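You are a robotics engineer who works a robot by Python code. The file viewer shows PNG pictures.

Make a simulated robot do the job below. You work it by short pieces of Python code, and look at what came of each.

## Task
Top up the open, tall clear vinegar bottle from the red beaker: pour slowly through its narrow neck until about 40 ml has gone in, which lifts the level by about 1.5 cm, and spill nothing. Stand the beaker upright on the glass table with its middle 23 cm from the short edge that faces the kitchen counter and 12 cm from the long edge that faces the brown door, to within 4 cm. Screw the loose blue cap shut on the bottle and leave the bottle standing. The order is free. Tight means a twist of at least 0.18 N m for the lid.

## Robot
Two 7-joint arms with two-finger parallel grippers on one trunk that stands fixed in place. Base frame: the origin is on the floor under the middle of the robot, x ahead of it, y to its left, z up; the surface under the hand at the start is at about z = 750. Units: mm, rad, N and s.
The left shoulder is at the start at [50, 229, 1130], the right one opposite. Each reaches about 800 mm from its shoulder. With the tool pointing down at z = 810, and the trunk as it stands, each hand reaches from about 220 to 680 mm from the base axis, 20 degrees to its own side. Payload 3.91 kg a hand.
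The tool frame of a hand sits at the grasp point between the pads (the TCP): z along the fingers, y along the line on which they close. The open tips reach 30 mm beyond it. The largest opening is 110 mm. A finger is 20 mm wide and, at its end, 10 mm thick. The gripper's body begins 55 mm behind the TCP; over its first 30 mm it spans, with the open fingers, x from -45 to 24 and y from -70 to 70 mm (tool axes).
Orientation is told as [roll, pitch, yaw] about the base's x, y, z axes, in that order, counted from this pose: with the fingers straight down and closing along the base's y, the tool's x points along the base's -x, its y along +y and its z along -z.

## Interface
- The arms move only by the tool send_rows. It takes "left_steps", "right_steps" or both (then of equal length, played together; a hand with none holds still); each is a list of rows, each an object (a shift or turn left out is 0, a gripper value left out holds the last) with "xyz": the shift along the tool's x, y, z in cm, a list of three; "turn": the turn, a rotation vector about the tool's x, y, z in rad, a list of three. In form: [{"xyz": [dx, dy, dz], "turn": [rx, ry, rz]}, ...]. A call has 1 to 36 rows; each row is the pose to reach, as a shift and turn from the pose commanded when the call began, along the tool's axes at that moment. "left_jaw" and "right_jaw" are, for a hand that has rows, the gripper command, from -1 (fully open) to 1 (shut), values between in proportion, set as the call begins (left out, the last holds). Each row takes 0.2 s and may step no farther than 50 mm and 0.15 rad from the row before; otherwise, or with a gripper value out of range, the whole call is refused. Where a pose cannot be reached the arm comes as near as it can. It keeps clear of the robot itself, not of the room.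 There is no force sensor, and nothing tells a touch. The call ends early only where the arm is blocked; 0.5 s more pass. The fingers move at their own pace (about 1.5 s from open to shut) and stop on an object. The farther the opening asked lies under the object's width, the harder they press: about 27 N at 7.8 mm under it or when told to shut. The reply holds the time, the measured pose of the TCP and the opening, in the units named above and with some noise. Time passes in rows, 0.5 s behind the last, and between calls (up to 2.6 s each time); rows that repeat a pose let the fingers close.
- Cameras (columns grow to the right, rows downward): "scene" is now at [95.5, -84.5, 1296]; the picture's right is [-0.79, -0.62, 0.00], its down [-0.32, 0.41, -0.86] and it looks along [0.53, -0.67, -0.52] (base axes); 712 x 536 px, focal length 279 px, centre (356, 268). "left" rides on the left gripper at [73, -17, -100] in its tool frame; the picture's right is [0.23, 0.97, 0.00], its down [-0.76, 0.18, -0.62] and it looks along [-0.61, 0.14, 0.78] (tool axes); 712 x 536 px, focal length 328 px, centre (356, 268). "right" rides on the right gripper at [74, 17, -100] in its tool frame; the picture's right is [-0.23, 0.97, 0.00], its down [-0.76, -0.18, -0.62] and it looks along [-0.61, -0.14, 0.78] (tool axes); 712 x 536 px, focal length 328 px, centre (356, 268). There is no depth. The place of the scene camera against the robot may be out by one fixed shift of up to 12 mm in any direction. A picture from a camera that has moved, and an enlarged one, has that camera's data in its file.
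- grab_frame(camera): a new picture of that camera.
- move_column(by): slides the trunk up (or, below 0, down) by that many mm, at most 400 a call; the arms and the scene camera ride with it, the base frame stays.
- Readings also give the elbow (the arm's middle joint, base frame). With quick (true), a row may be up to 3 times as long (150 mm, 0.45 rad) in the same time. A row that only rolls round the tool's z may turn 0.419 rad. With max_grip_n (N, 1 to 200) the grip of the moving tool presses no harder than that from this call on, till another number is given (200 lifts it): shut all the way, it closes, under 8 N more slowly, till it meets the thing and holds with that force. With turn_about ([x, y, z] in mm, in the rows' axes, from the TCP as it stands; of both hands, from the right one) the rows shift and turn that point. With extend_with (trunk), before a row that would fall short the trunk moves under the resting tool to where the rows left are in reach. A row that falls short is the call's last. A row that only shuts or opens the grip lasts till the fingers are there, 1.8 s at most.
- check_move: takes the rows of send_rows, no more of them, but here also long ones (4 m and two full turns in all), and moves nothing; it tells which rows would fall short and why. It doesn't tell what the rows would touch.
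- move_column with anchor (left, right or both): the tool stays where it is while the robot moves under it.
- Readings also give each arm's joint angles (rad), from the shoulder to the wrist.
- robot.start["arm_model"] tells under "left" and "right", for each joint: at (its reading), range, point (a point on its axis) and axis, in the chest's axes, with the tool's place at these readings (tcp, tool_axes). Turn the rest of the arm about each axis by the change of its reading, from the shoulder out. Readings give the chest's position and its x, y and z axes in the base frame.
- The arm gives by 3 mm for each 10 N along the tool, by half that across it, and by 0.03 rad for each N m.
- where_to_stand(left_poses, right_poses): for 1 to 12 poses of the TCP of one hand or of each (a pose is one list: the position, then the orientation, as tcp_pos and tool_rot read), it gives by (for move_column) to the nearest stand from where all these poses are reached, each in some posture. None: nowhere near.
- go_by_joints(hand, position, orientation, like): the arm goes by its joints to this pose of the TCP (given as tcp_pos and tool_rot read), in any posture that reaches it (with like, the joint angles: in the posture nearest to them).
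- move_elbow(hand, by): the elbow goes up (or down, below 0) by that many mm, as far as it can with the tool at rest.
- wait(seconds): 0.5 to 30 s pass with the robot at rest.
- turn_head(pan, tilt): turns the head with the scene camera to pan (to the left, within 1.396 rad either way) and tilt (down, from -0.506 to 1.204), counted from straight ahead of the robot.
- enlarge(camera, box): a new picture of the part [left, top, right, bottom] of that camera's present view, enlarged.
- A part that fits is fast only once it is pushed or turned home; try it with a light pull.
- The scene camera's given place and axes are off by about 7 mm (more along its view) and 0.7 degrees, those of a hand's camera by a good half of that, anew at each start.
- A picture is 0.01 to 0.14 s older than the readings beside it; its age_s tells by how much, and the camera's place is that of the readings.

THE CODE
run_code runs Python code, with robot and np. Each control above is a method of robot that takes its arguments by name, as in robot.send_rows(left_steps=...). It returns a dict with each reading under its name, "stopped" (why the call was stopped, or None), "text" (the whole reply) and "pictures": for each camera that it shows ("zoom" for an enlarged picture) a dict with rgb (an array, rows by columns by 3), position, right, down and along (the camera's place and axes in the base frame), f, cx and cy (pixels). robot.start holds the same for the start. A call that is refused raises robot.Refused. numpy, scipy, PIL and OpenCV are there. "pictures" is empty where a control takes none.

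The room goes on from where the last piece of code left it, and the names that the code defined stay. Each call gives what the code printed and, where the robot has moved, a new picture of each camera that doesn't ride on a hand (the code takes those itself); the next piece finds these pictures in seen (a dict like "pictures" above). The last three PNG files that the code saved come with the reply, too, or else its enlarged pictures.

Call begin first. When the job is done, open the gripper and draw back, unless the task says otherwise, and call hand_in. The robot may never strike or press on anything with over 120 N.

Request:
begin()

```text
The code runs in /workdir/runs/start0.
time: 0.0
left_tcp_pos: [416.7, -6.3, 1265.4]
left_tool_rot: [0.001, 0.001, 0.002]
left_opening: 109.9
left_joint angles: [2.215, 0.079, -1.422, 1.082, -1.049, 2.011, -1.969]
left_elbow: [297.2, 232.4, 1319.2]
right_tcp_pos: [371.7, -416.3, 1304.3]
right_tool_rot: [0.0, 0.001, 0.0]
right_opening: 110.0
right_joint angles: [-0.164, 2.393, 0.508, 1.227, 2.32, -2.0, 0.117]
right_elbow: [104.9, -435.3, 1359.2]
trunk travel left (down, up): [-350.0, 153.0]
chest position: [0.1, 0.3, 1130.6]
chest axes: [[1.0, 0.0, 0.0], [0.0, 1.0, 0.0], [0.0, 0.0, 1.0]]
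head pan, tilt: [-0.906, 0.541]
at 0 s; pictures: scene
```

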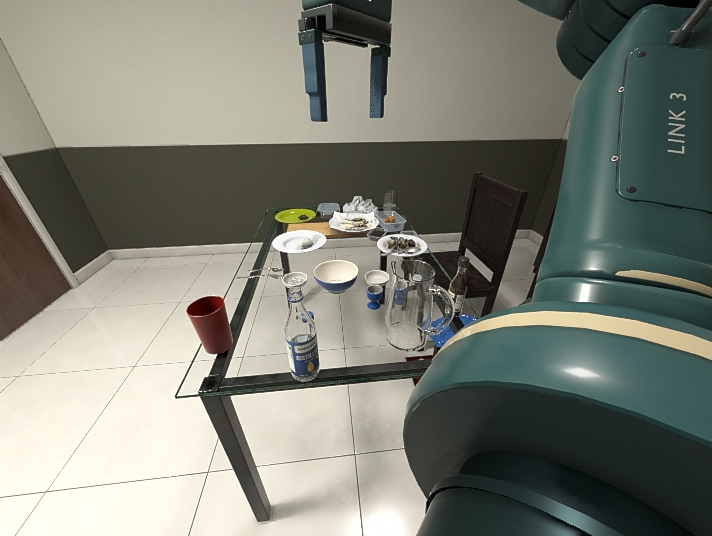

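```python
import json
print({k:(v if k not in('pictures',) else list(v.keys())) for k,v in robot.start.items()})
from PIL import Image
def save(p,name):
    Image.fromarray(np.asarray(p['rgb']).astype(np.uint8)).save(name)
r=robot.enlarge(camera='scene',box=[160,170,500,425]);save(r['pictures']['zoom'],'z.png')
print({k:v for k,v in r['pictures']['zoom'].items() if k!='rgb'}, r['pictures']['zoom']['rgb'].shape)
for c in('left','right'):
    r=robot.grab_frame(camera=c);save(r['pictures'][c],c+'.png')
    print({k:v for k,v in r['pictures'][c].items() if k!='rgb'})
```

```text
{'stopped': None, 'text': 'time: 0.0\nleft_tcp_pos: [416.7, -6.3, 1265.4]\nleft_tool_rot: [0.001, 0.001, 0.002]\nleft_opening: 109.9\nleft_joint angles: [2.215, 0.079, -1.422, 1.082, -1.049, 2.011, -1.969]\nleft_elbow: [297.2, 232.4, 1319.2]\nright_tcp_pos: [371.7, -416.3, 1304.3]\nright_tool_rot: [0.0, 0.001, 0.0]\nright_opening: 110.0\nright_joint angles: [-0.164, 2.393, 0.508, 1.227, 2.32, -2.0, 0.117]\nright_elbow: [104.9, -435.3, 1359.2]\ntrunk travel left (down, up): [-350.0, 153.0]\nchest position: [0.1, 0.3, 1130.6]\nchest axes: [[1.0, 0.0, 0.0], [0.0, 1.0, 0.0], [0.0, 0.0, 1.0]]\nhead pan, tilt: [-0.906, 0.541]', 'time': 0.0, 'left_tcp_pos': [416.7, -6.3, 1265.4], 'left_tool_rot': [0.001, 0.001, 0.002], 'left_opening': 109.9, 'left_joint angles': [2.215, 0.079, -1.422, 1.082, -1.049, 2.011, -1.969], 'left_elbow': [297.2, 232.4, 1319.2], 'right_tcp_pos': [371.7, -416.3, 1304.3], 'right_tool_rot': [0.0, 0.001, 0.0], 'right_opening': 110.0, 'right_joint angles': [-0.164, 2.393, 0.508, 1.227, 2.32, -2.0, 0.117], 'right_elbow': [104.9, -435.3, 1359.2], 'trunk travel left (down, up)': [-350.0, 153.0], 'chest position': [0.1, 0.3, 1130.6], 'chest axes': [[1.0, 0.0, 0.0], [0.0, 1.0, 0.0], [0.0, 0.0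, 1.0]], 'head pan, tilt': [-0.906, 0.541], 'pictures': ['scene', 'right', 'left'], 'arm_model': {'left': {'at': [2.21395, 0.07906, -1.42332, 1.08193, -1.04947, 2.00992, -1.96873], 'range': [[-1.15192, 2.96706], [-0.40143, 2.56563], [-2.56563, 2.56563], [0.03491, 2.51327], [-2.86234, 2.86234], [-2.00713, 2.00713], [-3.00197, 3.00197]], 'point': [[50.0, 164.6, 0.0], [50.0, 229.0, 0.0], [124.2, 236.3, 55.6], [296.8, 233.7, 188.6], [344.9, 164.4, 238.5], [416.7, -5.7, 325.4], [416.7, -5.7, 270.4]], 'axis': [[0.0, -1.0, 0.0], [-0.5998, 0.0, 0.8002], [-0.7977, -0.0789, -0.5979], [0.6025, -0.1465, -0.7845], [-0.3519, 0.8335, -0.4259], [0.9212, 0.389, 0.0001], [-0.0004, 0.0008, 1.0]], 'slides': [False, False, False, False, False, False, False], 'tcp': [416.7, -5.8, 135.4], 'tool_axes': [[-1.0, -0.0016, -0.0004], [-0.0016, 1.0, -0.0008], [0.0004, -0.0008, -1.0]]}, 'right': {'at': [-0.16441, 2.3925, 0.50807, 1.22679, 2.31884, -2.0005, 0.11641], 'range': [[-1.15192, 2.96706], [-0.40143, 2.56563], [-2.56563, 2.56563], [0.03491, 2.51327], [-2.86234, 2.86234], [-2.00713, 2.00713], [-3.00197, 3.00197]], 'point': [[50.0, -164.6, 0.0], [50.0, -229.0, 0.0], [61.1, -292.3, 67.2], [105.5, -433.0, 227.6], [188.2, -438.0, 280.0], [372.4, -416.5, 365.0], [372.4, -416.4, 310.0]], 'axis': [[0.0, -1.0, 0.0], [-0.9865, 0.0, 0.1637], [0.1199, -0.6809, 0.7225], [-0.3825, 0.6398, 0.6665], [0.9029, 0.1058, 0.4166], [0.1165, -0.9932, -0.0003], [0.0, 0.0003, -1.0]], 'slides': [False, False, False, False, False, False, False], 'tcp': [372.4, -416.4, 175.0], 'tool_axes': [[-1.0, -0.0004, 0.0], [-0.0004, 1.0, 0.0003], [0.0, 0.0003, -1.0]]}}}
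{'position': array([  95.5,  -84.5, 1296. ]), 'right': array([-0.787 , -0.6169,  0.    ]), 'down': array([-0.3177,  0.4053, -0.8572]), 'along': array([ 0.5288, -0.6746, -0.515 ]), 'f': 584.3, 'cx': 410.4, 'cy': 206.2, 'age_s': 0.048} (536, 712, 3)
{'position': array([ 342.9,  -23.2, 1364.7]), 'right': array([-2.292e-01,  9.734e-01, -9.000e-04]), 'down': array([0.7619, 0.18  , 0.6223]), 'along': array([ 0.6059,  0.1419, -0.7828]), 'f': 328.5, 'cx': 356.0, 'cy': 268.0, 'age_s': 0.032}
{'position': array([ 299.7, -399.3, 1405.7]), 'right': array([ 0.2278,  0.9737, -0.001 ]), 'down': array([ 0.762 , -0.1776,  0.6227]), 'along': array([ 0.6062, -0.1426, -0.7824]), 'f': 328.5, 'cx': 356.0, 'cy': 268.0, 'age_s': 0.044}
at 0 s; pictures: z.png, left.png, right.png
```

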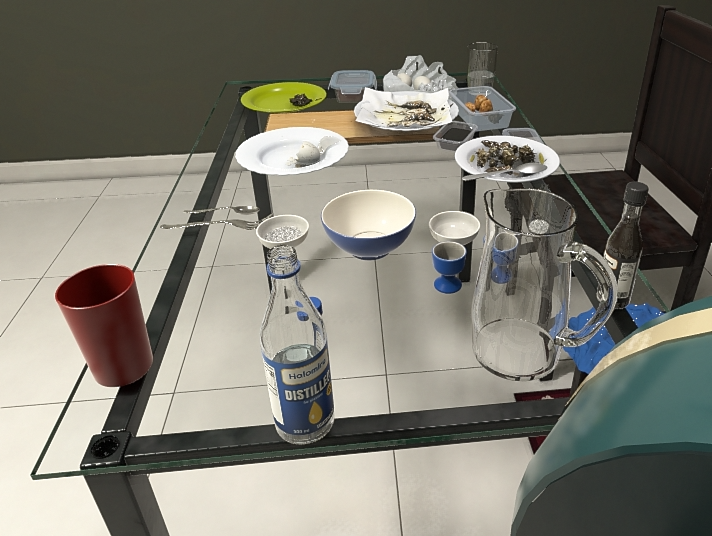

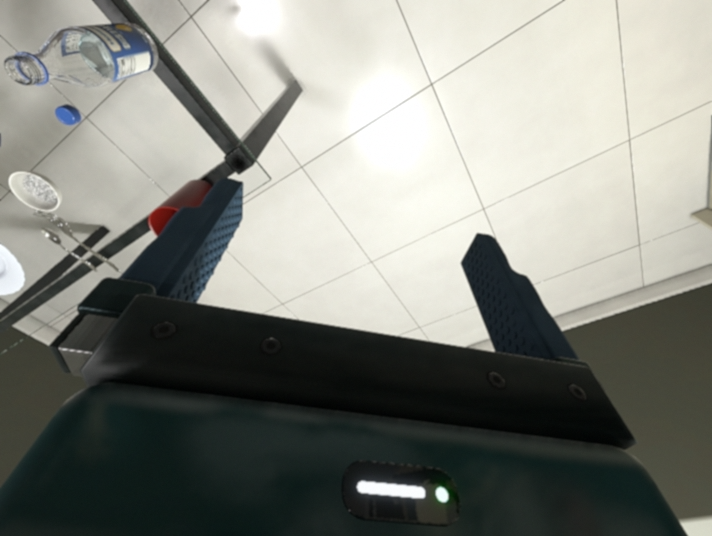

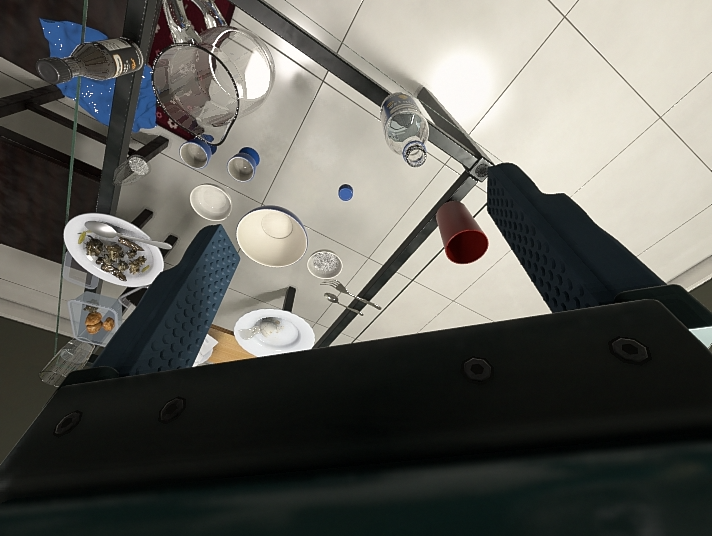

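```python
import cv2
from scipy.spatial.transform import Rotation as Rot
def ray(p,u,v):
    d=np.array(p['along'])+np.array(p['right'])*(u-p['cx'])/p['f']+np.array(p['down'])*(v-p['cy'])/p['f']
    return np.array(p['position'],float), d/np.linalg.norm(d)
def hit(p,u,v,z):
    o,d=ray(p,u,v); return o+d*(z-o[2])/d[2]
def proj(p,X):
    d=np.array(X,float)-np.array(p['position']); 
    z=d@np.array(p['along'])
    return np.stack([p['cx']+p['f']*(d@np.array(p['right']))/z, p['cy']+p['f']*(d@np.array(p['down']))/z],-1)
def tri(obs):
    A=np.zeros((3,3));b=np.zeros(3)
    rs=[ray(*o) for o in obs]
    for o,d in rs:
        M=np.eye(3)-np.outer(d,d);A+=M;b+=M@o
    X=np.linalg.solve(A,b)
    return X,[round(float(np.linalg.norm(np.cross(X-o,d))),1) for o,d in rs]
P={}
P['s0']=robot.start['pictures']['scene'];P['r0']=robot.start['pictures']['right'];P['l0']=robot.start['pictures']['left']
ims=[]
for pan,tilt in[(0.0,0.3),(1.2,0.3),(-1.39,0.4)]:
    r=robot.turn_head(pan=pan,tilt=tilt)
    print(r['pictures'].keys())
    p=robot.grab_frame(camera='scene')['pictures']['scene']
    save(p,f'h{len(ims)}.png');ims.append(p)
```

```text
dict_keys([])
dict_keys([])
dict_keys([])
at 6 s; pictures: scene, h0.png, h1.png, h2.png
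```

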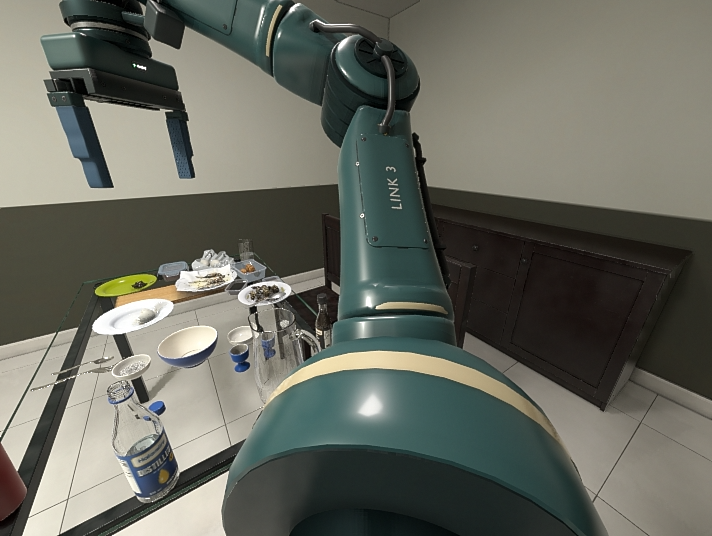

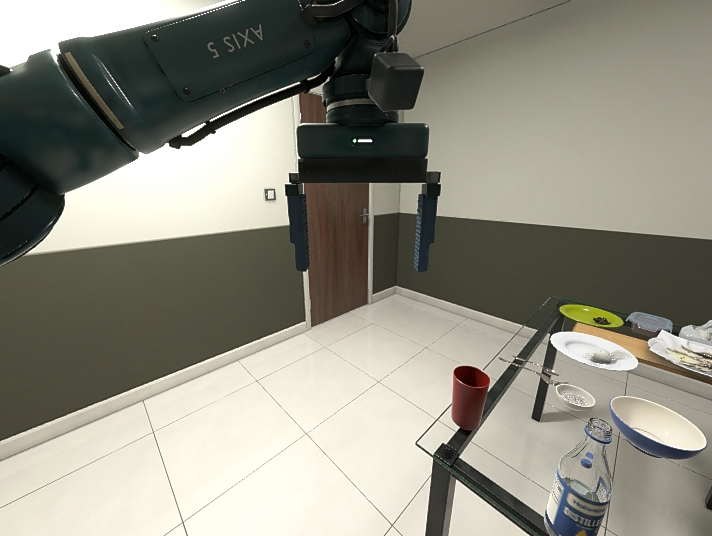

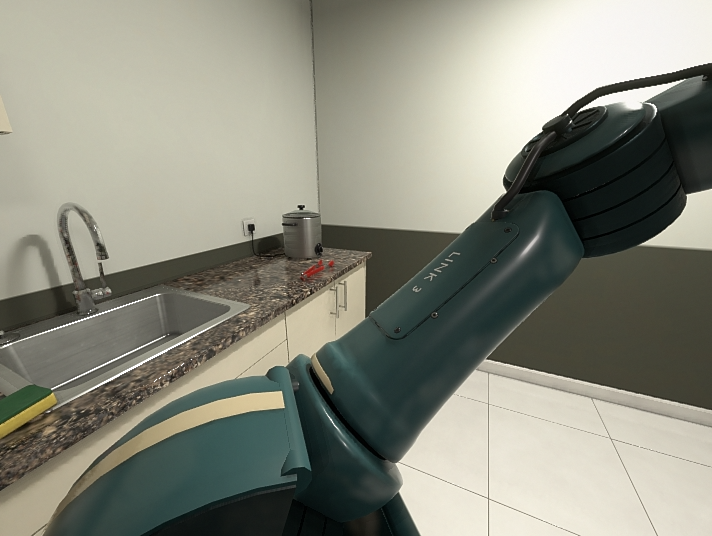

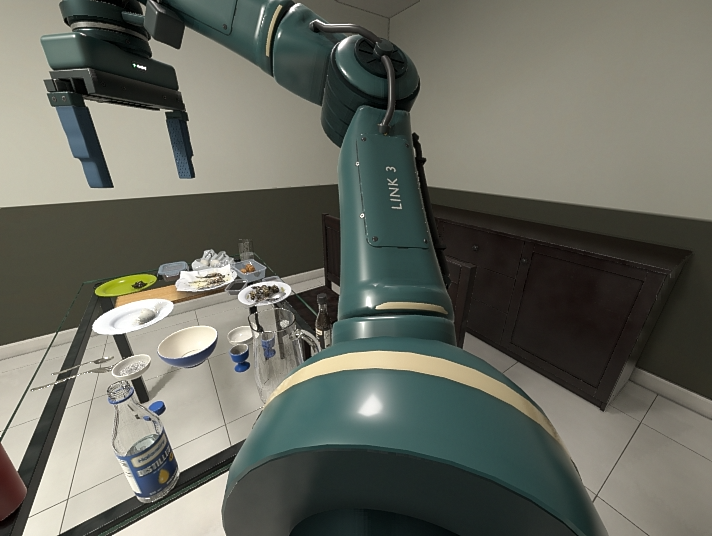

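```python
P['h0']=ims[0]
r=robot.turn_head(pan=-0.6,tilt=0.7)
P['s1']=robot.grab_frame(camera='scene')['pictures']['scene']
print(P['s1']['position'])
r=robot.enlarge(camera='right',box=[310,60,530,290]);P['rz']=r['pictures']['zoom'];save(P['rz'],'a.png')
r=robot.enlarge(camera='left',box=[0,0,320,240]);P['lz']=r['pictures']['zoom'];save(P['lz'],'b.png')
print(tri([(P['s0'],175.5,398),(P['h0'],415,443),(P['l0'],271,180)]))
print('cap',tri([(P['r0'],345.5,192),(P['l0'],67,115)]))
print('mouth',tri([(P['r0'],416,154),(P['l0'],22,69),(P['s0'],295,291),(P['h0'],599,425)]))
```

```text
[ 112.1  -56.8 1279.4]
(array([ 655.27455082, -136.5997788 ,  722.7689097 ]), [2.7, 4.5, 6.3])
cap (array([ 610.02586612, -496.37291814,  728.71578083]), [1.4, 1.4])
mouth (array([ 468.50570567, -357.83749615,  972.80757814]), [2.5, 9.3, 5.6, 5.2])
at 8 s; pictures: scene, a.png, b.png
```

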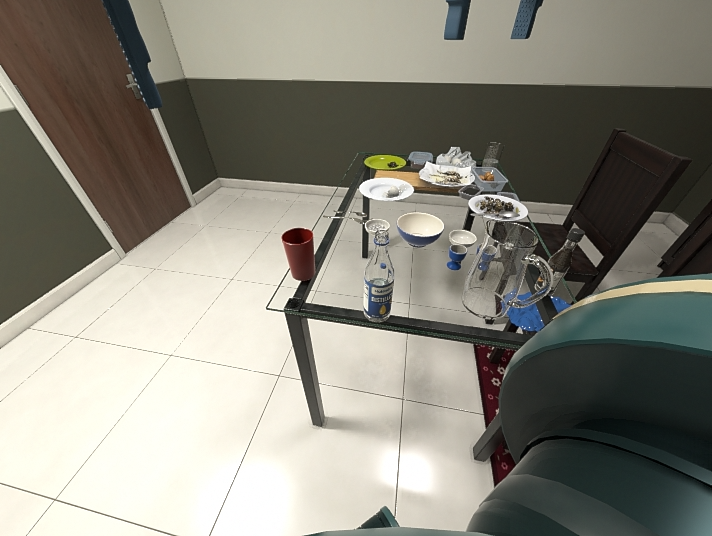

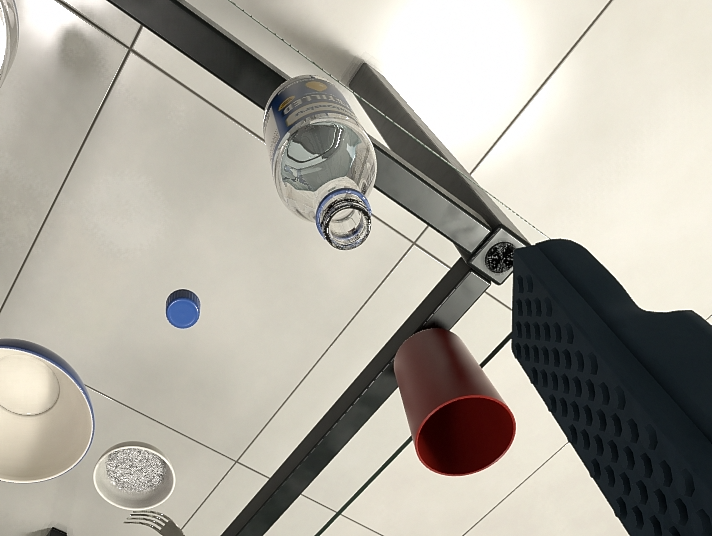

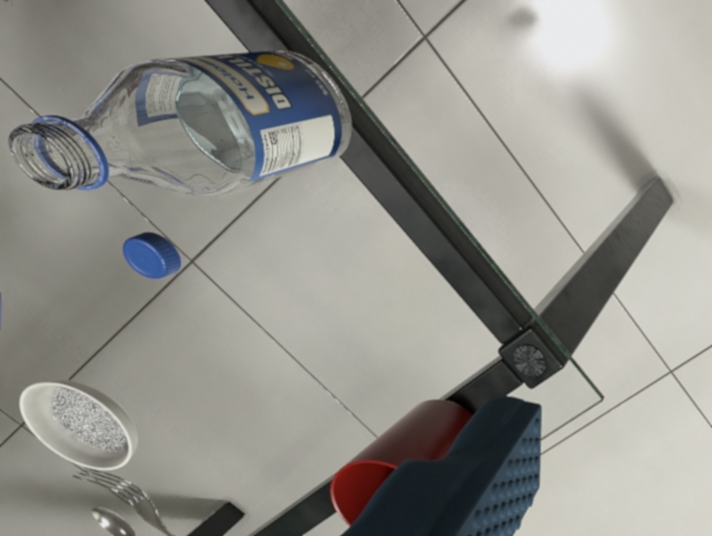

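```python
R0=np.diag([-1.,1,-1])
def RfromRPY(r): return Rot.from_euler('xyz',r).as_matrix()@R0
def RPY(R): return Rot.from_matrix(R@R0).as_euler('xyz')
S={'last':robot.start}
CMD={}
def meas(h,r=None):
    r=r or S['last']; return np.array(r[h+'_tcp_pos'],float),RfromRPY(r[h+'_tool_rot'])
def sync(h): CMD[h]=meas(h)
for h in('left','right'): sync(h)
def show(r=None):
    r=r or S['last']
    print('t',r['time'],'stopped',r['stopped'],'chest',r['chest position'])
    for h in('left','right'):
        print(' ',h,r[h+'_tcp_pos'],r[h+'_tool_rot'],'open',r[h+'_opening'],'q',r[h+'_joint angles'],'elb',r[h+'_elbow'])
def rows_of(h,poses,base=None):
    p0,Rc=base or CMD[h]
    return [{'xyz':(Rc.T@(p-p0)/10).tolist(),'turn':Rot.from_matrix(Rc.T@R).as_rotvec().tolist()} for p,R in poses]
def interp(a,b,n):
    rv=Rot.from_matrix(a[1].T@b[1]).as_rotvec()
    return [(a[0]+(b[0]-a[0])*s, a[1]@Rot.from_rotvec(rv*s).as_matrix()) for s in np.arange(1,n+1)/n]
def path(h,p,R=None,mm=25,rad=0.1,start=None):
    a=start or CMD[h]; R=a[1] if R is None else R; p=np.array(p,float)
    n=int(max(1,np.ceil(np.linalg.norm(p-a[0])/mm),np.ceil(Rot.from_matrix(a[1].T@R).magnitude()/rad)))
    return interp(a,(p,R),n)
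def play(h,poses,jaw=None,**kw):
    for i in range(0,len(poses),36):
        ch=poses[i:i+36]
        a={h+'_steps':rows_of(h,ch)}
        if jaw is not None: a[h+'_jaw']=jaw
        r=robot.send_rows(**a,**kw);S['last']=r
        CMD[h]=ch[-1]
        m=meas(h)
        e=np.linalg.norm(m[0]-CMD[h][0]);er=Rot.from_matrix(m[1].T@CMD[h][1]).magnitude()
        if r['stopped'] or e>6 or er>0.05:
            print('!! stopped',r['stopped'],'err',e,er);print(r['text']);sync(h);return False
    return True
def move(h,p,R=None,mm=25,rad=0.1,jaw=None,**kw):
    return play(h,path(h,p,R,mm,rad),jaw,**kw)
def check(h,poses):
    r=robot.check_move(**{h+'_steps':rows_of(h,poses)});print(r['text'][:700]);return r
def grab(c): return robot.grab_frame(camera=c)['pictures'][c]
def zoom(c,box): return robot.enlarge(camera=c,box=[int(b) for b in box])['pictures']['zoom']
def zoomat(c,X,half=60):
    p=grab(c);u,v=proj(p,X);hw=half*712/536
    u=np.clip(u,hw,712-hw);v=np.clip(v,half,536-half)
    return zoom(c,[u-hw,v-half,u+hw,v+half])
AM=robot.start['arm_model']
def fk(h,q,full=False):
    m=AM[h];T=np.eye(4);pts=[];axs=[]
    for i in range(7):
        a=np.array(m['axis'][i]);a=a/np.linalg.norm(a);pt=np.array(m['point'][i])
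        pts.append(T[:3,:3]@pt+T[:3,3]);axs.append(T[:3,:3]@a)
        Ri=Rot.from_rotvec(a*(q[i]-m['at'][i])).as_matrix();Ti=np.eye(4);Ti[:3,:3]=Ri;Ti[:3,3]=pt-Ri@pt
        T=T@Ti
    p=T[:3,:3]@np.array(m['tcp'])+T[:3,3];R=T[:3,:3]@np.array(m['tool_axes']).T
    return (p,R,np.array(pts),np.array(axs)) if full else (p,R)
check('right',path('right',[600,-300,1120],RfromRPY([0,0,0])))
```

```text
right hand would fall short: row 12, 13 (row 12: joint 1, 2 at its end (1 is at the shoulder); short by 10.0 mm and 0.0 rad; another posture of the arm reaches the last pose; with extend_with the robot looks for a place from which the rows are in reach)
at 8 s; pictures: scene
```

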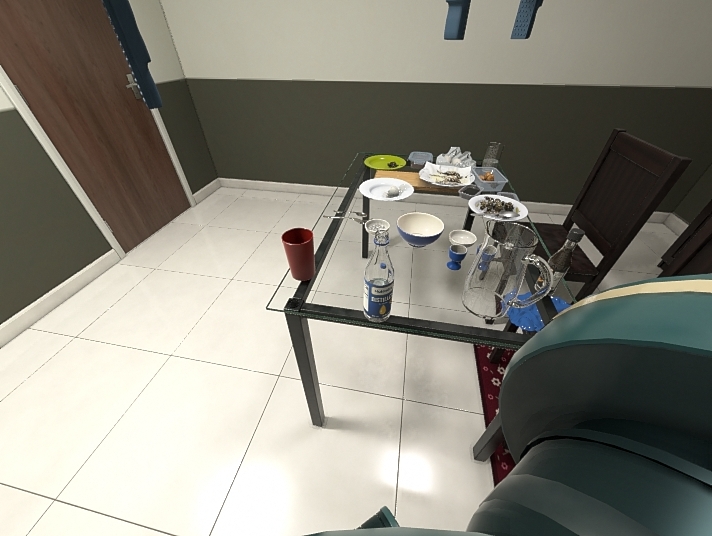

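```python
from scipy.optimize import least_squares
def chest(): return np.array(S['last']['chest position'],float)
def ik(h,p,R,q0,cz=None,wq=0.02,margin=0.05):
    c=chest().copy()
    if cz is not None:c[2]=cz
    rg=np.array(AM[h]['range']);lo=rg[:,0]+margin;hi=rg[:,1]-margin
    q=np.clip(np.array(q0,float),lo,hi);pt=np.array(p)-c
    for it in range(80):
        pp,RR,pts,axs=fk(h,q,True)
        e=np.r_[(pt-pp)/300,Rot.from_matrix(R@RR.T).as_rotvec()]
        if np.linalg.norm(e)<3e-4:break
        J=np.vstack([np.cross(axs,pp-pts).T/300,axs.T])
        act=np.ones(7,bool)
        for k in range(3):
            Ja=J*act
            dq=Ja.T@np.linalg.solve(Ja@Ja.T+1e-3*np.eye(6),e)
            bad=((q<=lo)&(dq<0))|((q>=hi)&(dq>0))
            if not bad.any():break
            act&=~bad
        dq*=min(1,0.4/ (np.abs(dq).max()+1e-9))
        q=np.clip(q+dq,lo,hi)
    pp,RR,pts,axs=fk(h,q,True)
    err=np.linalg.norm(pt-pp)+300*Rot.from_matrix(R@RR.T).magnitude()
    return q,err,pts[3]+c,pts[5]+c
def iks(h,p,R,cz=None,n=30,seed=0,top=6):
    rng=np.random.default_rng(seed);rg=np.array(AM[h]['range']);out=[]
    for i in range(n):
        q,e,el,wr=ik(h,p,R,rng.uniform(rg[:,0],rg[:,1]),cz)
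        if e<1.5:
            mg=np.minimum(q-rg[:,0],rg[:,1]-q).min();out.append((mg,q,el,wr))
    out.sort(key=lambda t:-t[0])
    for mg,q,el,wr in out[:top]: print(round(mg,2),q.round(2).tolist(),'elbow',el.round(),'wrist',wr.round())
    if not out: print('none')
    return out
def Rza(z,x):
    z=np.array(z,float);z/=np.linalg.norm(z);x=np.array(x,float);x=x-z*(x@z);x/=np.linalg.norm(x)
    return np.c_[x,np.cross(z,x),z]
# camera on far/top side, tool pitched forward
for pit in(30,45,60):
    a=np.radians(pit)
    R=Rza([np.sin(a),0,-np.cos(a)],[1,0,1])
    print(pit);o=iks('right',[650,-290,1050],R,top=4)
print('down');o=iks('right',[600,-300,1100],R0,top=4)
```

```text
30
0.2 [1.24, 0.54, -0.64, 1.27, 0.78, -1.67, -2.8] elbow [ 313. -377. 1058.] wrist [ 555. -290. 1215.]
0.17 [2.18, 0.59, -2.39, 1.27, -1.2, 0.87, 0.51] elbow [ 277. -389. 1271.] wrist [ 555. -290. 1215.]
0.17 [1.22, -0.23, 0.57, 1.27, 2.61, 1.77, -0.46] elbow [ 341. -167. 1042.] wrist [ 555. -290. 1215.]
0.16 [1.14, 0.33, -0.27, 1.27, -2.7, 1.8, 0.15] elbow [ 325. -325. 1024.] wrist [ 555. -290. 1215.]
45
0.39 [1.08, 0.61, -0.57, 1.5, -2.47, 1.46, 0.42] elbow [ 287. -398. 1022.] wrist [ 516. -290. 1184.]
0.27 [1.07, 0.61, -0.56, 1.5, 0.67, -1.47, -2.73] elbow [ 287. -397. 1021.] wrist [ 516. -290. 1184.]
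0.21 [1.02, -0.2, 0.43, 1.5, -0.27, -1.64, 2.74] elbow [ 320. -176.  986.] wrist [ 516. -290. 1184.]
0.17 [1.04, -0.23, 0.47, 1.5, -0.31, -1.63, 2.7] elbow [ 321. -168.  991.] wrist [ 516. -290. 1184.]
60
0.53 [1.06, 0.81, -0.79, 1.67, 0.61, -1.12, -2.47] elbow [ 252. -443. 1033.] wrist [ 485. -290. 1145.]
0.35 [0.91, 0.66, -0.51, 1.67, 0.51, -1.22, -2.65] elbow [ 258. -412.  990.] wrist [ 485. -290. 1145.]
0.29 [2.1, 0.84, -2.27, 1.67, -2.34, 0.63, 1.37] elbow [ 245. -450. 1229.] wrist [ 485. -290. 1145.]
0.21 [0.86, -0.19, 0.39, 1.67, -0.1, -1.41, 2.74] elbow [ 293. -176.  944.] wrist [ 485. -290. 1145.]
down
0.36 [2.07, 0.46, -2.14, 0.81, 2.11, -1.65, 0.23] elbow [ 306. -353. 1256.] wrist [ 600. -300. 1290.]
0.35 [2.06, 0.47, -2.12, 0.8, 2.09, -1.66, 0.24] elbow [ 306. -354. 1254.] wrist [ 600. -300. 1290.]
0.15 [2.15, 0.4, -2.42, 0.8, 2.35, -1.57, 0.17] elbow [ 302. -337. 1277.] wrist [ 600. -300. 1290.]
0.15 [1.97, -0.25, 1.88, 0.8, 1.16, 1.7, 2.62] elbow [ 333. -169. 1244.] wrist [ 600. -300. 1290.]
at 8 s; pictures: none, as the robot has not moved
```

```python
def goj(h,p,R,like=None):
    kw={} if like is None else {'like':[float(x) for x in like]}
    r=robot.go_by_joints(hand=h,position=[float(x) for x in p],orientation=RPY(R).tolist(),**kw);S['last']=r
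    m=meas(h)
    if r['stopped'] or np.linalg.norm(m[0]-p)>6: print(r['text']);sync(h)
    else: CMD[h]=(np.array(p,float),R)
    return r
a=np.radians(45);R=Rza([np.sin(a),0,-np.cos(a)],[1,0,1])
o=iks('right',[650,-290,1120],R,top=4)
try:
    goj('right',np.array([650,-290,1120.]),R,like=[1.2,0.61,-0.57,1.5,-2.47,1.6,0.42])
except robot.Refused as e: print('refused',e)
show()
P['r1']=grab('right');save(P['r1'],'a.png')
```

```text
0.24 [1.25, 0.58, -0.57, 1.44, 0.71, -1.58, -2.76] elbow [ 307. -390. 1062.] wrist [ 516. -290. 1254.]
0.19 [1.21, -0.21, 0.47, 1.44, -0.37, -1.73, 2.71] elbow [ 342. -172. 1040.] wrist [ 516. -290. 1254.]
0.18 [-0.98, 2.37, 1.04, 1.44, -1.64, 0.9, 0.73] elbow [ 250. -432. 1254.] wrist [ 516. -290. 1254.]
0.16 [1.23, -0.24, 0.51, 1.44, -0.41, -1.72, 2.68] elbow [ 341. -164. 1044.] wrist [ 516. -290. 1254.]
t 14.1 stopped None chest [-0.6, -0.5, 1135.0]
  left [416.7, -6.3, 1265.4] [0.001, 0.001, 0.002] open 109.9 q [2.208, 0.086, -1.428, 1.101, -1.049, 1.998, -1.962] elb [299.3, 233.8, 1322.2]
  right [649.5, -292.0, 1120.1] [0.0, 0.784, -3.139] open 110.0 q [1.47, 0.763, -1.014, 1.438, -2.15, 1.379, 0.555] elb [287.4, -431.3, 1120.6]
at 14 s; pictures: scene, a.png
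```

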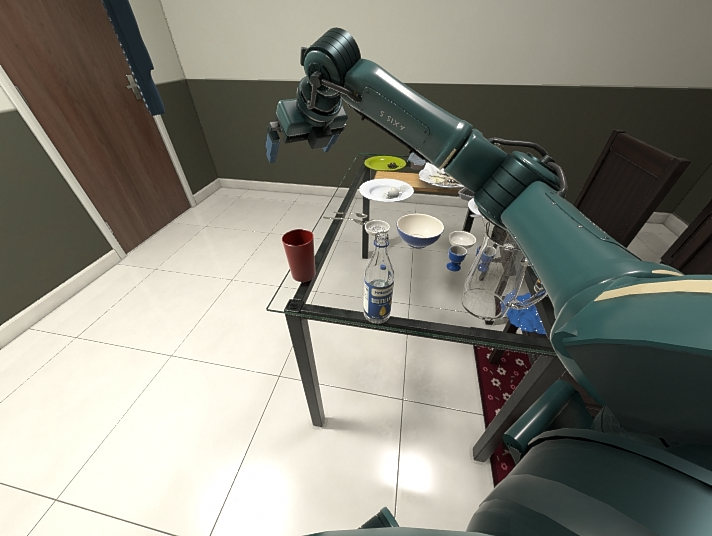

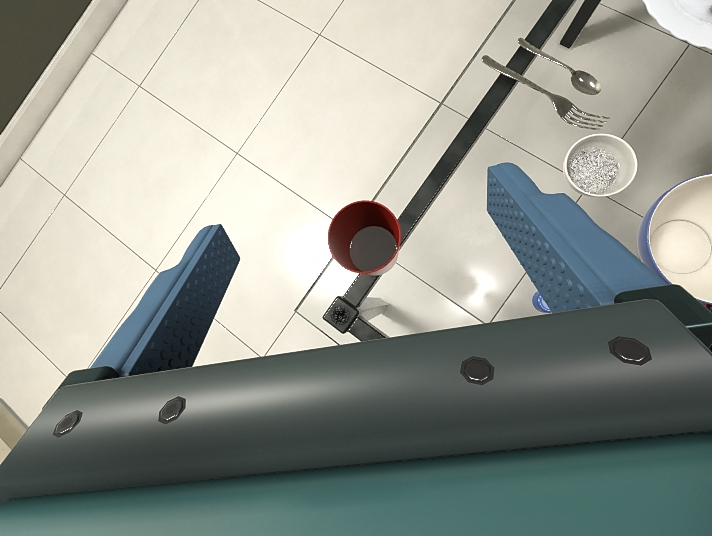

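```python
P['r1z']=zoom('right',[270,180,460,340]);save(P['r1z'],'a.png')
P['s1b']=zoom('scene',[255,215,415,335]);save(P['s1b'],'b.png')
P['s1c']=zoom('scene',[315,225,445,325]);save(P['s1c'],'c.png')
for k in('r1z','s1b','s1c'):print({a:b for a,b in P[k].items() if a!='rgb'},P[k]['rgb'].shape)
```

```text
{'position': array([ 631.4, -306.8, 1243.6]), 'right': array([-0.1594, -0.9745, -0.158 ]), 'down': array([-0.9798,  0.1757, -0.0956]), 'along': array([ 0.1209,  0.1396, -0.9828]), 'f': 1100.4, 'cx': 325.9, 'cy': 294.8, 'age_s': 0.024} (536, 712, 3)
{'position': array([ 112.1,  -56.8, 1283.9]), 'right': array([-0.5657, -0.8246,  0.    ]), 'down': array([-0.5312,  0.3644, -0.7649]), 'along': array([ 0.6307, -0.4327, -0.6442]), 'f': 1241.7, 'cx': 449.4, 'cy': 236.8, 'age_s': 0.027} (536, 712, 3)
{'position': array([ 112.1,  -56.8, 1283.9]), 'right': array([-0.5657, -0.8246,  0.    ]), 'down': array([-0.5312,  0.3644, -0.7649]), 'along': array([ 0.6307, -0.4327, -0.6442]), 'f': 1495.6, 'cx': 227.4, 'cy': 230.5, 'age_s': 0.027} (536, 712, 3)
at 14 s; pictures: a.png, b.png, c.png
```

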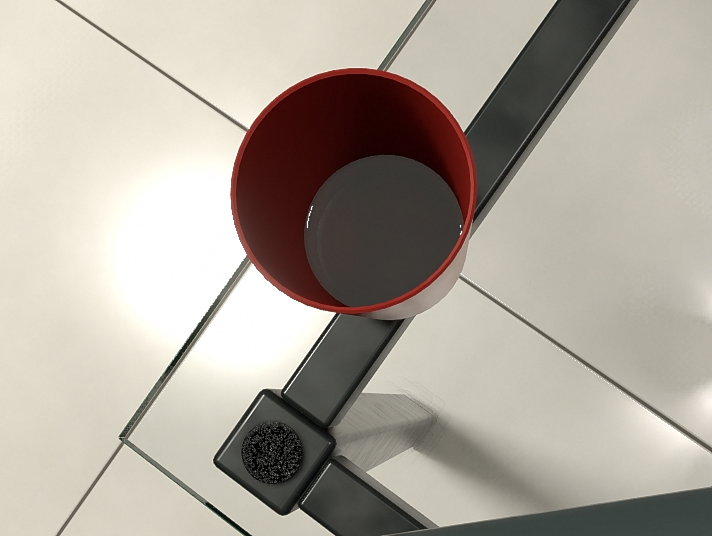

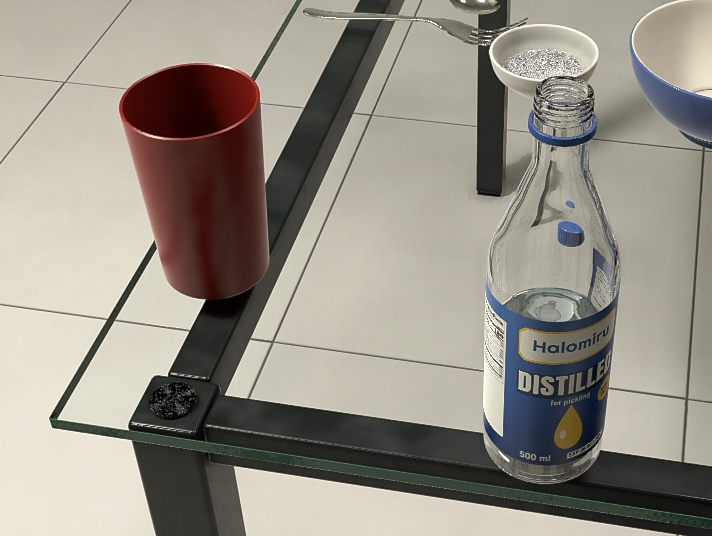

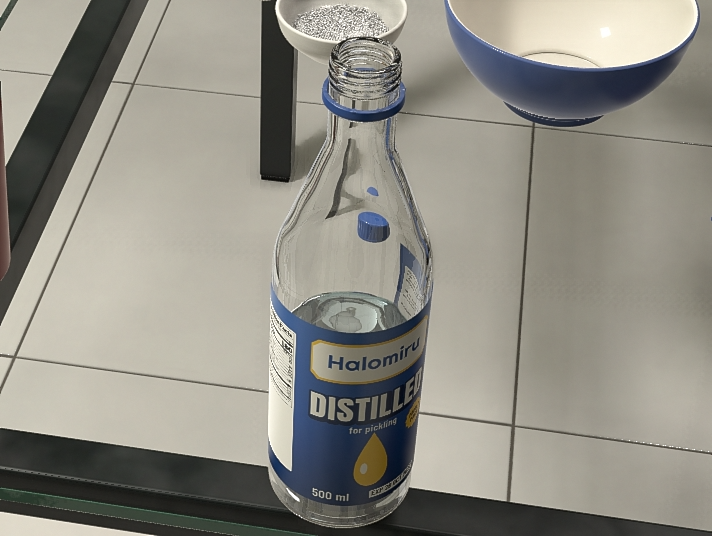

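```python
def circ(c,r,n=90,ax=None):
    t=np.linspace(0,2*np.pi,n,endpoint=False)
    return np.array(c,float)+r*np.c_[np.cos(t),np.sin(t),0*t]
def redmask(p):
    im=p['rgb'].astype(float);m=(im[...,0]>1.35*im[...,1]+5)&(im[...,0]>1.35*im[...,2]+5)
    m=cv2.morphologyEx(m.astype(np.uint8),cv2.MORPH_OPEN,np.ones((2,2)))
    cs,_=cv2.findContours(m,cv2.RETR_EXTERNAL,cv2.CHAIN_APPROX_NONE)
    return max(cs,key=len)[:,0,:].astype(float)
def hulld(pts2,q):
    H=cv2.convexHull(pts2.astype(np.float32))[:,0,:].astype(float)
    e=np.roll(H,-1,0)-H;n=np.c_[e[:,1],-e[:,0]];n/=np.linalg.norm(n,axis=1)[:,None]+1e-12
    if ((H.mean(0)-H)*n).sum(1).mean()>0:n=-n
    return ((q[:,None,:]-H[None])*n[None]).sum(2).max(1)
def fitb(keys,x0=[700,-260,740,860,33,42]):
    C={k:redmask(P[k])[::4]+0.5 for k in keys}
    def f(x):
        out=[]
        for k in keys:
            pts=proj(P[k],np.vstack([circ([x[0],x[1],x[2]],x[4]),circ([x[0],x[1],x[3]],x[5])]))
            out.append(hulld(pts,C[k])/P[k]['f']*500)
        return np.concatenate(out)
    s=least_squares(f,x0,loss='soft_l1',f_scale=0.5,diff_step=1e-4);return s.x,np.median(np.abs(s.fun))
print(fitb(['r1z','rz','s1b']));print(fitb(['r1z','rz']))
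print('corner',tri([(P['r1z'],120,438),(P['s1b'],50,421),(P['lz'],605,398)]))
print('disc',tri([(P['r1z'],273,452),(P['rz'],501,257)]),tri([(P['r1z'],273,452),(P['rz'],501,257),(P['s1b'],173,400),(P['lz'],529,358)]))
print('mouth',tri([(P['rz'],348.5,227),(P['lz'],34,157)]),tri([(P['rz'],348.5,227),(P['lz'],34,157),(P['s1c'],366,55)]))
print('cap',tri([(P['rz'],183,313),(P['lz'],147,256)]))
p,R=meas('right')
for y in(-55,55):
    for x in(-10,10): print(x,y,proj(P['r1'],p+R@np.array([x,y,30])))
save(zoom('right',[160,200,280,290]),'a.png');save(zoom('right',[450,140,570,230]),'b.png')
```

```text
(array([ 710.72138027, -269.69359662,  725.88102444,  873.65872257,
         18.25656489,   42.55655558]), np.float64(0.7541408679819416))
(array([ 710.71001074, -269.521748  ,  693.06033076,  874.33073355,
          9.32638551,   42.51151207]), np.float64(0.29200886573603996))
corner (array([ 642.49142604, -130.5032458 ,  739.66578966]), [3.6, 8.3, 4.9])
disc (array([ 625.77699885, -198.82293376,  729.77373757]), [1.9, 1.9]) (array([ 625.36116311, -199.98964394,  729.65696632]), [3.1, 1.0, 6.9, 4.6])
mouth (array([ 473.44216523, -356.55724292,  969.40244477]), [1.3, 1.3]) (array([ 470.83760947, -358.49161906,  973.75866072]), [1.6, 5.1, 6.0])
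cap (array([ 611.53701825, -496.45172456,  732.14019807]), [0.9, 0.9])
-10 -55 [256.77327753 258.6593627 ]
10 -55 [238.89737963 224.71991504]
-10 55 [485.10517448 214.02241555]
10 55 [485.72508335 172.22922083]
at 14 s; pictures: a.png, b.png
```

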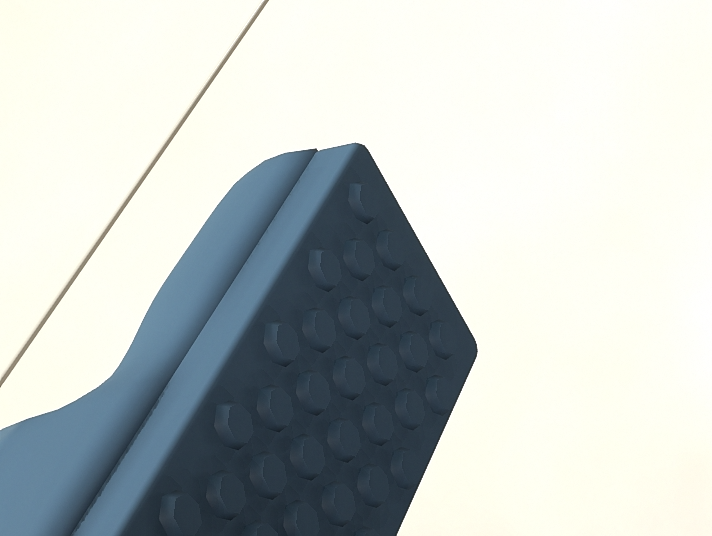

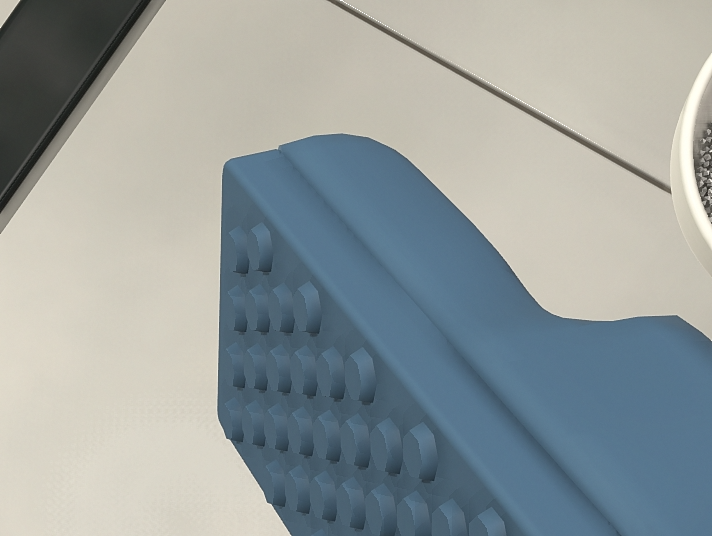

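```python
def Rt(yaw,pitch,roll=0):
    # tool z: heading yaw (deg), pitch below horizontal (deg); camera on top at roll 0; roll about tool z
    y,pt=np.radians(yaw),np.radians(pitch)
    z=np.array([np.cos(y)*np.cos(pt),np.sin(y)*np.cos(pt),-np.sin(pt)])
    x=np.array([np.cos(y)*np.sin(pt),np.sin(y)*np.sin(pt),np.cos(pt)])
    return Rza(z,x)@Rot.from_rotvec([0,0,np.radians(roll)]).as_matrix()
def shot(h):
    r=robot.grab_frame(camera=h);p=r['pictures'][h]
    p['tool']=meas(h,r) if h+'_tcp_pos' in r else meas(h)
    return p
views=[([600,-380,1090],(-10,45,0)),([540,-420,1090],(-25,35,0)),([560,-300,1070],(-20,25,20)),([620,-200,1060],(-25,30,40)),([600,-330,1080],(0,35,-30)),([540,-470,1100],(10,30,-40)),([500,-350,1120],(-30,50,10)),([600,-450,1080],(-10,55,-30))]
st=CMD['right'];allp=[]
for p,o in views:
    pa=path('right',p,Rt(*o),start=st,mm=1000,rad=3);st=pa[-1];allp+=pa
check('right',allp)
print(robot.grab_frame(camera='right').keys())
```

```text
every row is in reach
dict_keys(['stopped', 'text', 'taken', 'pictures'])
at 14 s; pictures: scene
```

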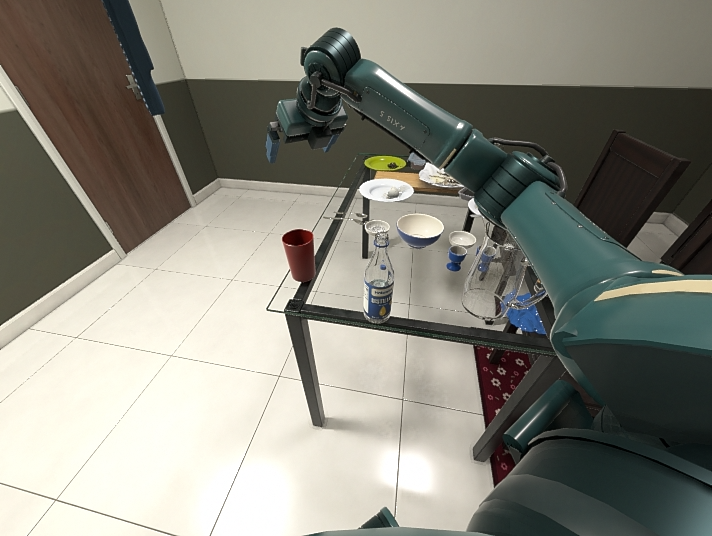

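```python
print('pitcher top',tri([(P['r0'],196,92),(P['s0'],412,270),(P['s1'],515,236)]))
print('pitcher bottom',tri([(P['r0'],232,72),(P['s0'],407,336),(P['s1'],486,303)]))
print('soy top',tri([(P['r0'],48,70),(P['s0'],464,259),(P['s1'],579,231)]))
print('bowl',tri([(P['r0'],272,238),(P['s0'],335,271),(P['s1'],420,223)]))
print('salt',tri([(P['r0'],324,264),(P['r1'],600,165)]))
print('fork end',tri([(P['r0'],380,307),(P['r1'],484,58)]))
print('spoon end',tri([(P['r0'],363,315),(P['r1'],519,40)]))
print('eggcup',tri([(P['r0'],241,167),(P['s0'],374,290)]))
```

```text
pitcher top (array([ 334.4459824 , -611.34755594,  951.94213392]), [0.6, 4.7, 5.2])
pitcher bottom (array([ 340.15111448, -639.25079451,  717.44446724]), [1.8, 3.8, 2.3])
soy top (array([ 272.76492369, -790.22925142,  927.90796158]), [0.9, 2.9, 2.2])
bowl (array([ 638.21385745, -665.24505173,  811.11641853]), [0.4, 2.4, 2.3])
salt (array([ 769.59279797, -592.58014736,  762.09565751]), [1.8, 1.8])
fork end (array([ 992.57212381, -491.2036002 ,  721.00856924]), [3.4, 3.4])
spoon end (array([ 998.56089743, -543.20939623,  734.98988021]), [2.0, 2.0])
eggcup (array([ 481.75271968, -666.47449209,  799.18810221]), [0.0, 0.0])
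at 14 s; pictures: none, as the robot has not moved
```

```python
V=[P['r1']];P['r1']['tool']=meas('right')
for p,o in views:
    ok=move('right',p,Rt(*o),mm=30,rad=0.1)
    S['last']=robot.wait(seconds=0.5)
    v=grab('right');v['tool']=meas('right');V.append(v)
    print(ok,S['last']['right_elbow'],S['last']['right_joint angles'],S['last']['chest position'])
    if not ok or S['last']['right_elbow'][2]<1030:break
def sheet(ps,name,cols=3,sc=0.6):
    ims=[cv2.resize(np.asarray(p['rgb']).astype(np.uint8),None,fx=sc,fy=sc,interpolation=cv2.INTER_AREA) for p in ps]
    H=max(i.shape[0] for i in ims);W=max(i.shape[1] for i in ims)
    o=np.zeros((H*((len(ims)+cols-1)//cols),W*cols,3),np.uint8)
    for k,i in enumerate(ims):o[k//cols*H:k//cols*H+i.shape[0],k%cols*W:k%cols*W+i.shape[1]]=i
    Image.fromarray(o).save(name)
sheet(V,'a.png')
```

```text
True [226.1, -485.9, 1108.2] [1.347, 1.028, -0.979, 1.642, -2.175, 1.365, 0.684] [-0.6, -0.5, 1135.0]
True [161.7, -516.2, 1108.9] [1.241, 1.244, -0.967, 1.948, -2.402, 1.391, 1.045] [-0.6, -0.5, 1135.0]
True [229.0, -473.1, 1069.1] [1.162, 0.97, -1.023, 2.058, -2.773, 1.508, 1.578] [-0.3, 1.5, 1133.7]
True [316.0, -378.5, 1080.2] [1.351, 0.564, -1.213, 1.702, -2.779, 1.655, 2.025] [-0.3, 1.5, 1134.3]
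True [199.6, -500.0, 1139.5] [1.588, 1.129, -1.428, 1.801, -2.182, 0.993, 0.305] [-0.7, 0.2, 1135.0]
True [88.4, -534.7, 1139.8] [1.548, 1.522, -1.361, 1.719, -1.581, 0.71, -0.658] [-0.7, 0.2, 1135.0]
True [203.4, -497.8, 1163.1] [1.737, 1.112, -1.33, 1.963, -2.047, 1.726, 1.419] [-0.2, -0.0, 1133.5]
True [210.1, -494.4, 1148.5] [1.653, 1.086, -1.358, 1.379, -1.861, 1.307, -0.058] [-0.2, -0.0, 1133.5]
at 34 s; pictures: scene, a.png
```

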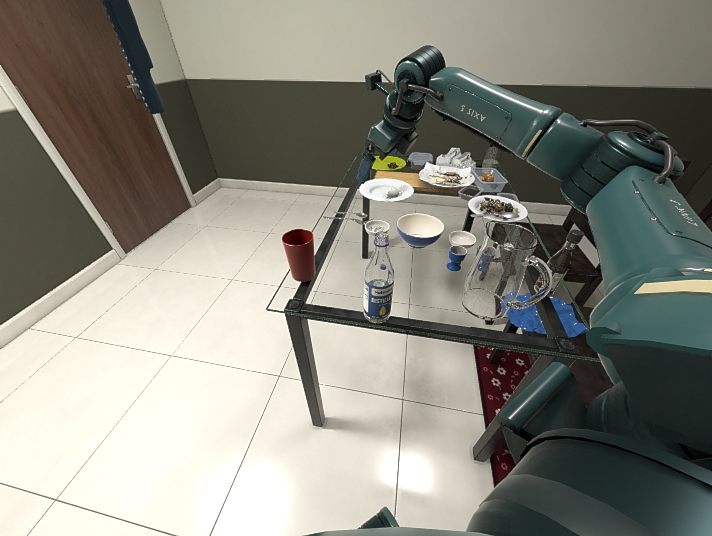

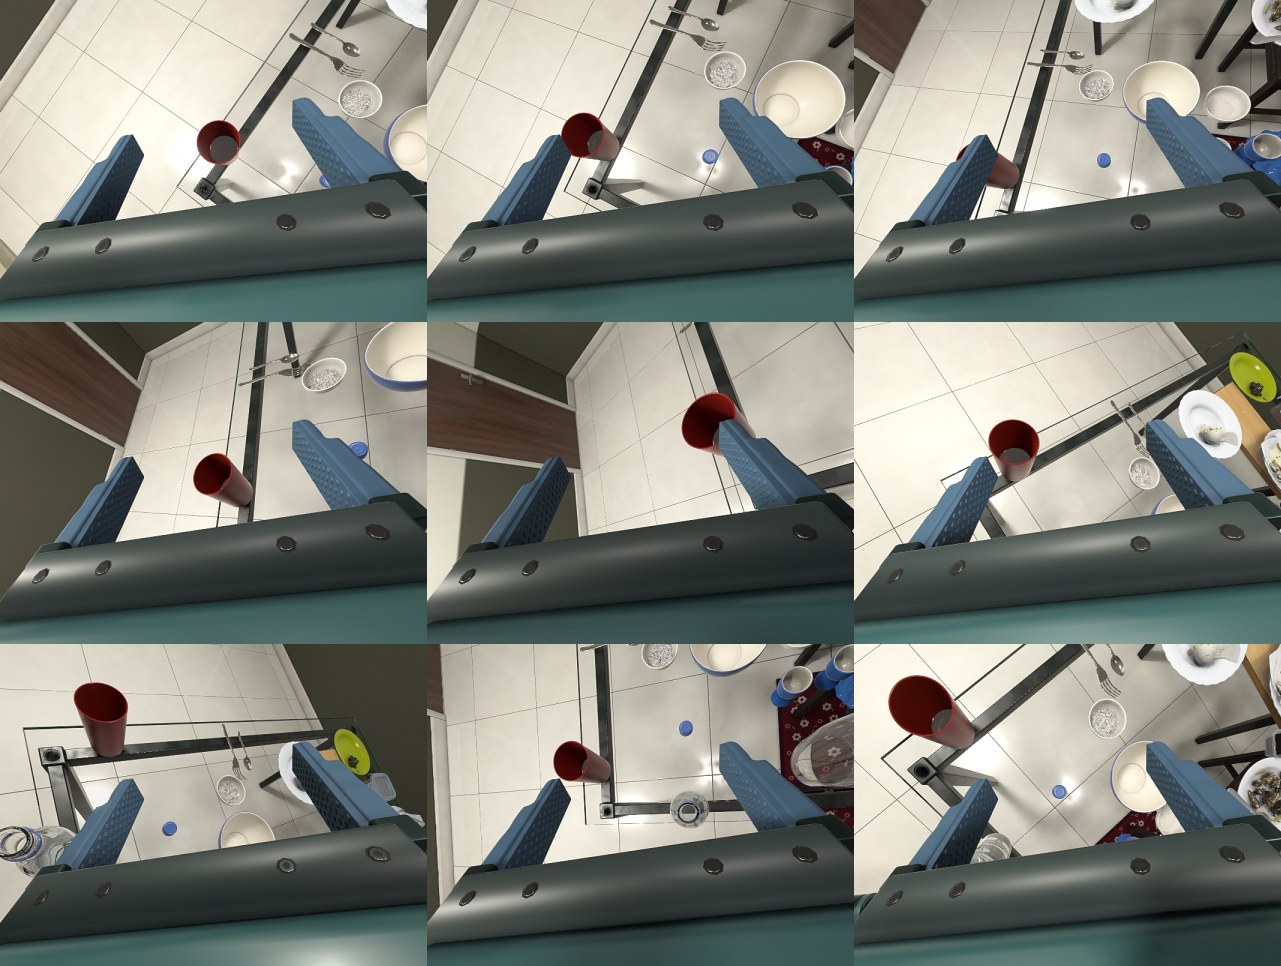

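```python
P['r0']['tool']=meas('right',robot.start)
VV=V+[P['r0']]
def camR(p): return np.c_[p['right'],p['down'],p['along']]
def corr(p,x):
    R=camR(p);U,_,Vt=np.linalg.svd(R);R=U@Vt
    R2=R@Rot.from_rotvec(np.array(x[3:6])/1000).as_matrix()
    q=dict(p);q['position']=np.array(p['position'])+R@np.array(x[:3]);q['right'],q['down'],q['along']=R2.T
    return q
stack=np.stack([v['rgb'].astype(float) for v in V])
mask=np.full((536,712),255,np.uint8)
cv2.fillPoly(mask,[np.array([[0,460],[55,365],[85,355],[150,265],[215,215],[248,255],[205,360],[540,305],[478,212],[480,158],[515,155],[600,205],[660,278],[712,300],[712,536],[0,536]])],0)
sift=cv2.SIFT_create(contrastThreshold=0.015)
KD=[]
for v in VV:
    g=cv2.cvtColor(v['rgb'].astype(np.uint8),cv2.COLOR_RGB2GRAY);g=cv2.resize(g,None,fx=2,fy=2,interpolation=cv2.INTER_CUBIC)
    k,d=sift.detectAndCompute(g,cv2.resize(mask,None,fx=2,fy=2))
    KD.append((np.array([(a.pt[0]+0.25)/2 for a in k]),np.array([(a.pt[1]+0.25)/2 for a in k]),d))
def rays(p,u,v):
    d=np.array(p['along'])+np.outer((u-p['cx'])/p['f'],p['right'])+np.outer((v-p['cy'])/p['f'],p['down'])
    return d/np.linalg.norm(d,axis=1)[:,None]
def epi(a,b,ua,va,ub,vb):
    da,db=rays(a,ua,va),rays(b,ub,vb);t=np.array(b['position'])-a['position'];t=t/np.linalg.norm(t)
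    na=np.cross(t,da);nb=np.cross(t,db)
    return (na*db).sum(1)/np.sqrt((na**2).sum(1)+(nb**2).sum(1))*328
bf=cv2.BFMatcher();M=[]
for i in range(len(VV)):
    for j in range(i):
        m=[a for a,b in bf.knnMatch(KD[i][2],KD[j][2],k=2) if a.distance<0.75*b.distance]
        if not m:continue
        qi=[a.queryIdx for a in m];ti=[a.trainIdx for a in m]
        o=np.array([KD[i][0][qi],KD[i][1][qi],KD[j][0][ti],KD[j][1][ti]])
        e=epi(VV[i],VV[j],*o);o=o[:,np.abs(e)<6]
        if o.shape[1]:M.append((i,j,o))
print(sum(m[2].shape[1] for m in M))
def f(x):
    C=[corr(v,x) for v in VV]
    return np.concatenate([epi(C[i],C[j],*o) for i,j,o in M]+[x[:3]/4*0.4,x[3:]/7*0.4])
s=least_squares(f,np.zeros(6),loss='cauchy',f_scale=0.4,diff_step=None,x_scale=1)
print(s.x,np.median(np.abs(f(np.zeros(6)))),np.median(np.abs(s.fun)),np.sqrt(np.diag(np.linalg.inv(s.jac.T@s.jac)))*0.4)
XR=s.x
```

```text
1277
[ 1.63101811  0.61831165  6.5579625  -2.21049927  4.46371626 -3.00697492] 1.5725865912422987 0.8453437989535665 [0.13547617 0.18294244 0.35815161 0.24162159 0.27286349 0.58655729]
at 34 s; pictures: none, as the robot has not moved
```

```python
def und(u,v,k,fs):
    x=(u-356)/328.5;y=(v-268)/328.5;r2=x*x+y*y;g=(1+k*r2)*(1+fs)
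    return 356+x*g*328.5,268+y*g*328.5
def mk(usek):
    def f(x):
        k,fs=(x[6]/100,x[7]/100) if usek else (0,0)
        C=[corr(v,x[:6]+x[8+6*i:14+6*i]) for i,v in enumerate(VV)]
        n=x[8:].reshape(-1,6)
        return np.concatenate([epi(C[i],C[j],*und(o[0],o[1],k,fs),*und(o[2],o[3],k,fs)) for i,j,o in M]+[x[:3]/3*0.3,x[3:6]/5*0.3,x[6:8]*0.01,(n[:,:3]/0.4*0.3).ravel(),(n[:,3:]/1.0*0.3).ravel()])
    return f
for uk in(0,1):
    s=least_squares(mk(uk),np.zeros(8+6*len(VV)),loss='cauchy',f_scale=0.6,max_nfev=40)
    print(s.x[:8].round(2),np.median(np.abs(s.fun[:1277])),(np.sqrt(np.diag(np.linalg.inv(s.jac.T@s.jac)))*0.3)[:8].round(2))
    print(s.x[8:].reshape(-1,6).round(1))
```

```text
[ 0.84  1.25 -0.44 -3.27  6.15 -3.55  0.    0.  ] 0.6996268936345937 [ 0.23  0.34  0.95  0.52  0.62  1.43 30.   30.  ]
[[ -0.   -0.5  -0.4  -0.1  -7.2   1.3]
 [  0.    0.5   0.1  -0.5  -2.3   0.5]
 [  0.6   0.8   0.2   0.9   0.5   0.1]
 [ -0.3  -0.6   0.3  -0.2   0.1  -1.4]
 [  0.   -0.2  -0.1   0.2  -0.4   0.6]
 [ -0.4   0.3   0.2  -0.3   1.5  -0.8]
 [ -0.2  -0.1   1.6   2.6  -0.8  -0.6]
 [  0.    1.7  -0.5  -0.7   0.2   1.7]
 [  1.6  -3.   -0.7 -11.8   1.   -0.1]
 [  0.   -0.1   0.1   0.    0.3  -1.4]]
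[ 1.97  3.08 -3.56  1.39  5.56 -3.31 -0.77 -2.45] 0.6924809653547452 [0.24 0.36 0.9  0.73 0.73 1.51 0.1  0.2 ]
[[ 0.1 -0.2 -0.4 -0.4 -0.9  1.4]
 [-0.2  0.6  0.2  0.8  0.3 -0.3]
 [ 0.4 -0.   0.   0.3 -0.5 -0.2]
 [-0.3 -3.1  0.3 -0.9  5.8 -0.9]
 [ 0.2 -3.2 -0.1  0.3  6.   0.6]
 [-0.4  0.5 -0.1 -2.6  3.   0.1]
 [ 0.  -0.   1.2  2.4 -4.8 -0.8]
 [-0.2  0.6 -0.5  3.2 -0.4  1.1]
 [ 0.4 -1.6 -0.2 -6.4 -0.2 -1.6]
 [ 0.  -0.1  0.1 -0.5  0.3  0.3]]
at 34 s; pictures: none, as the robot has not moved
```

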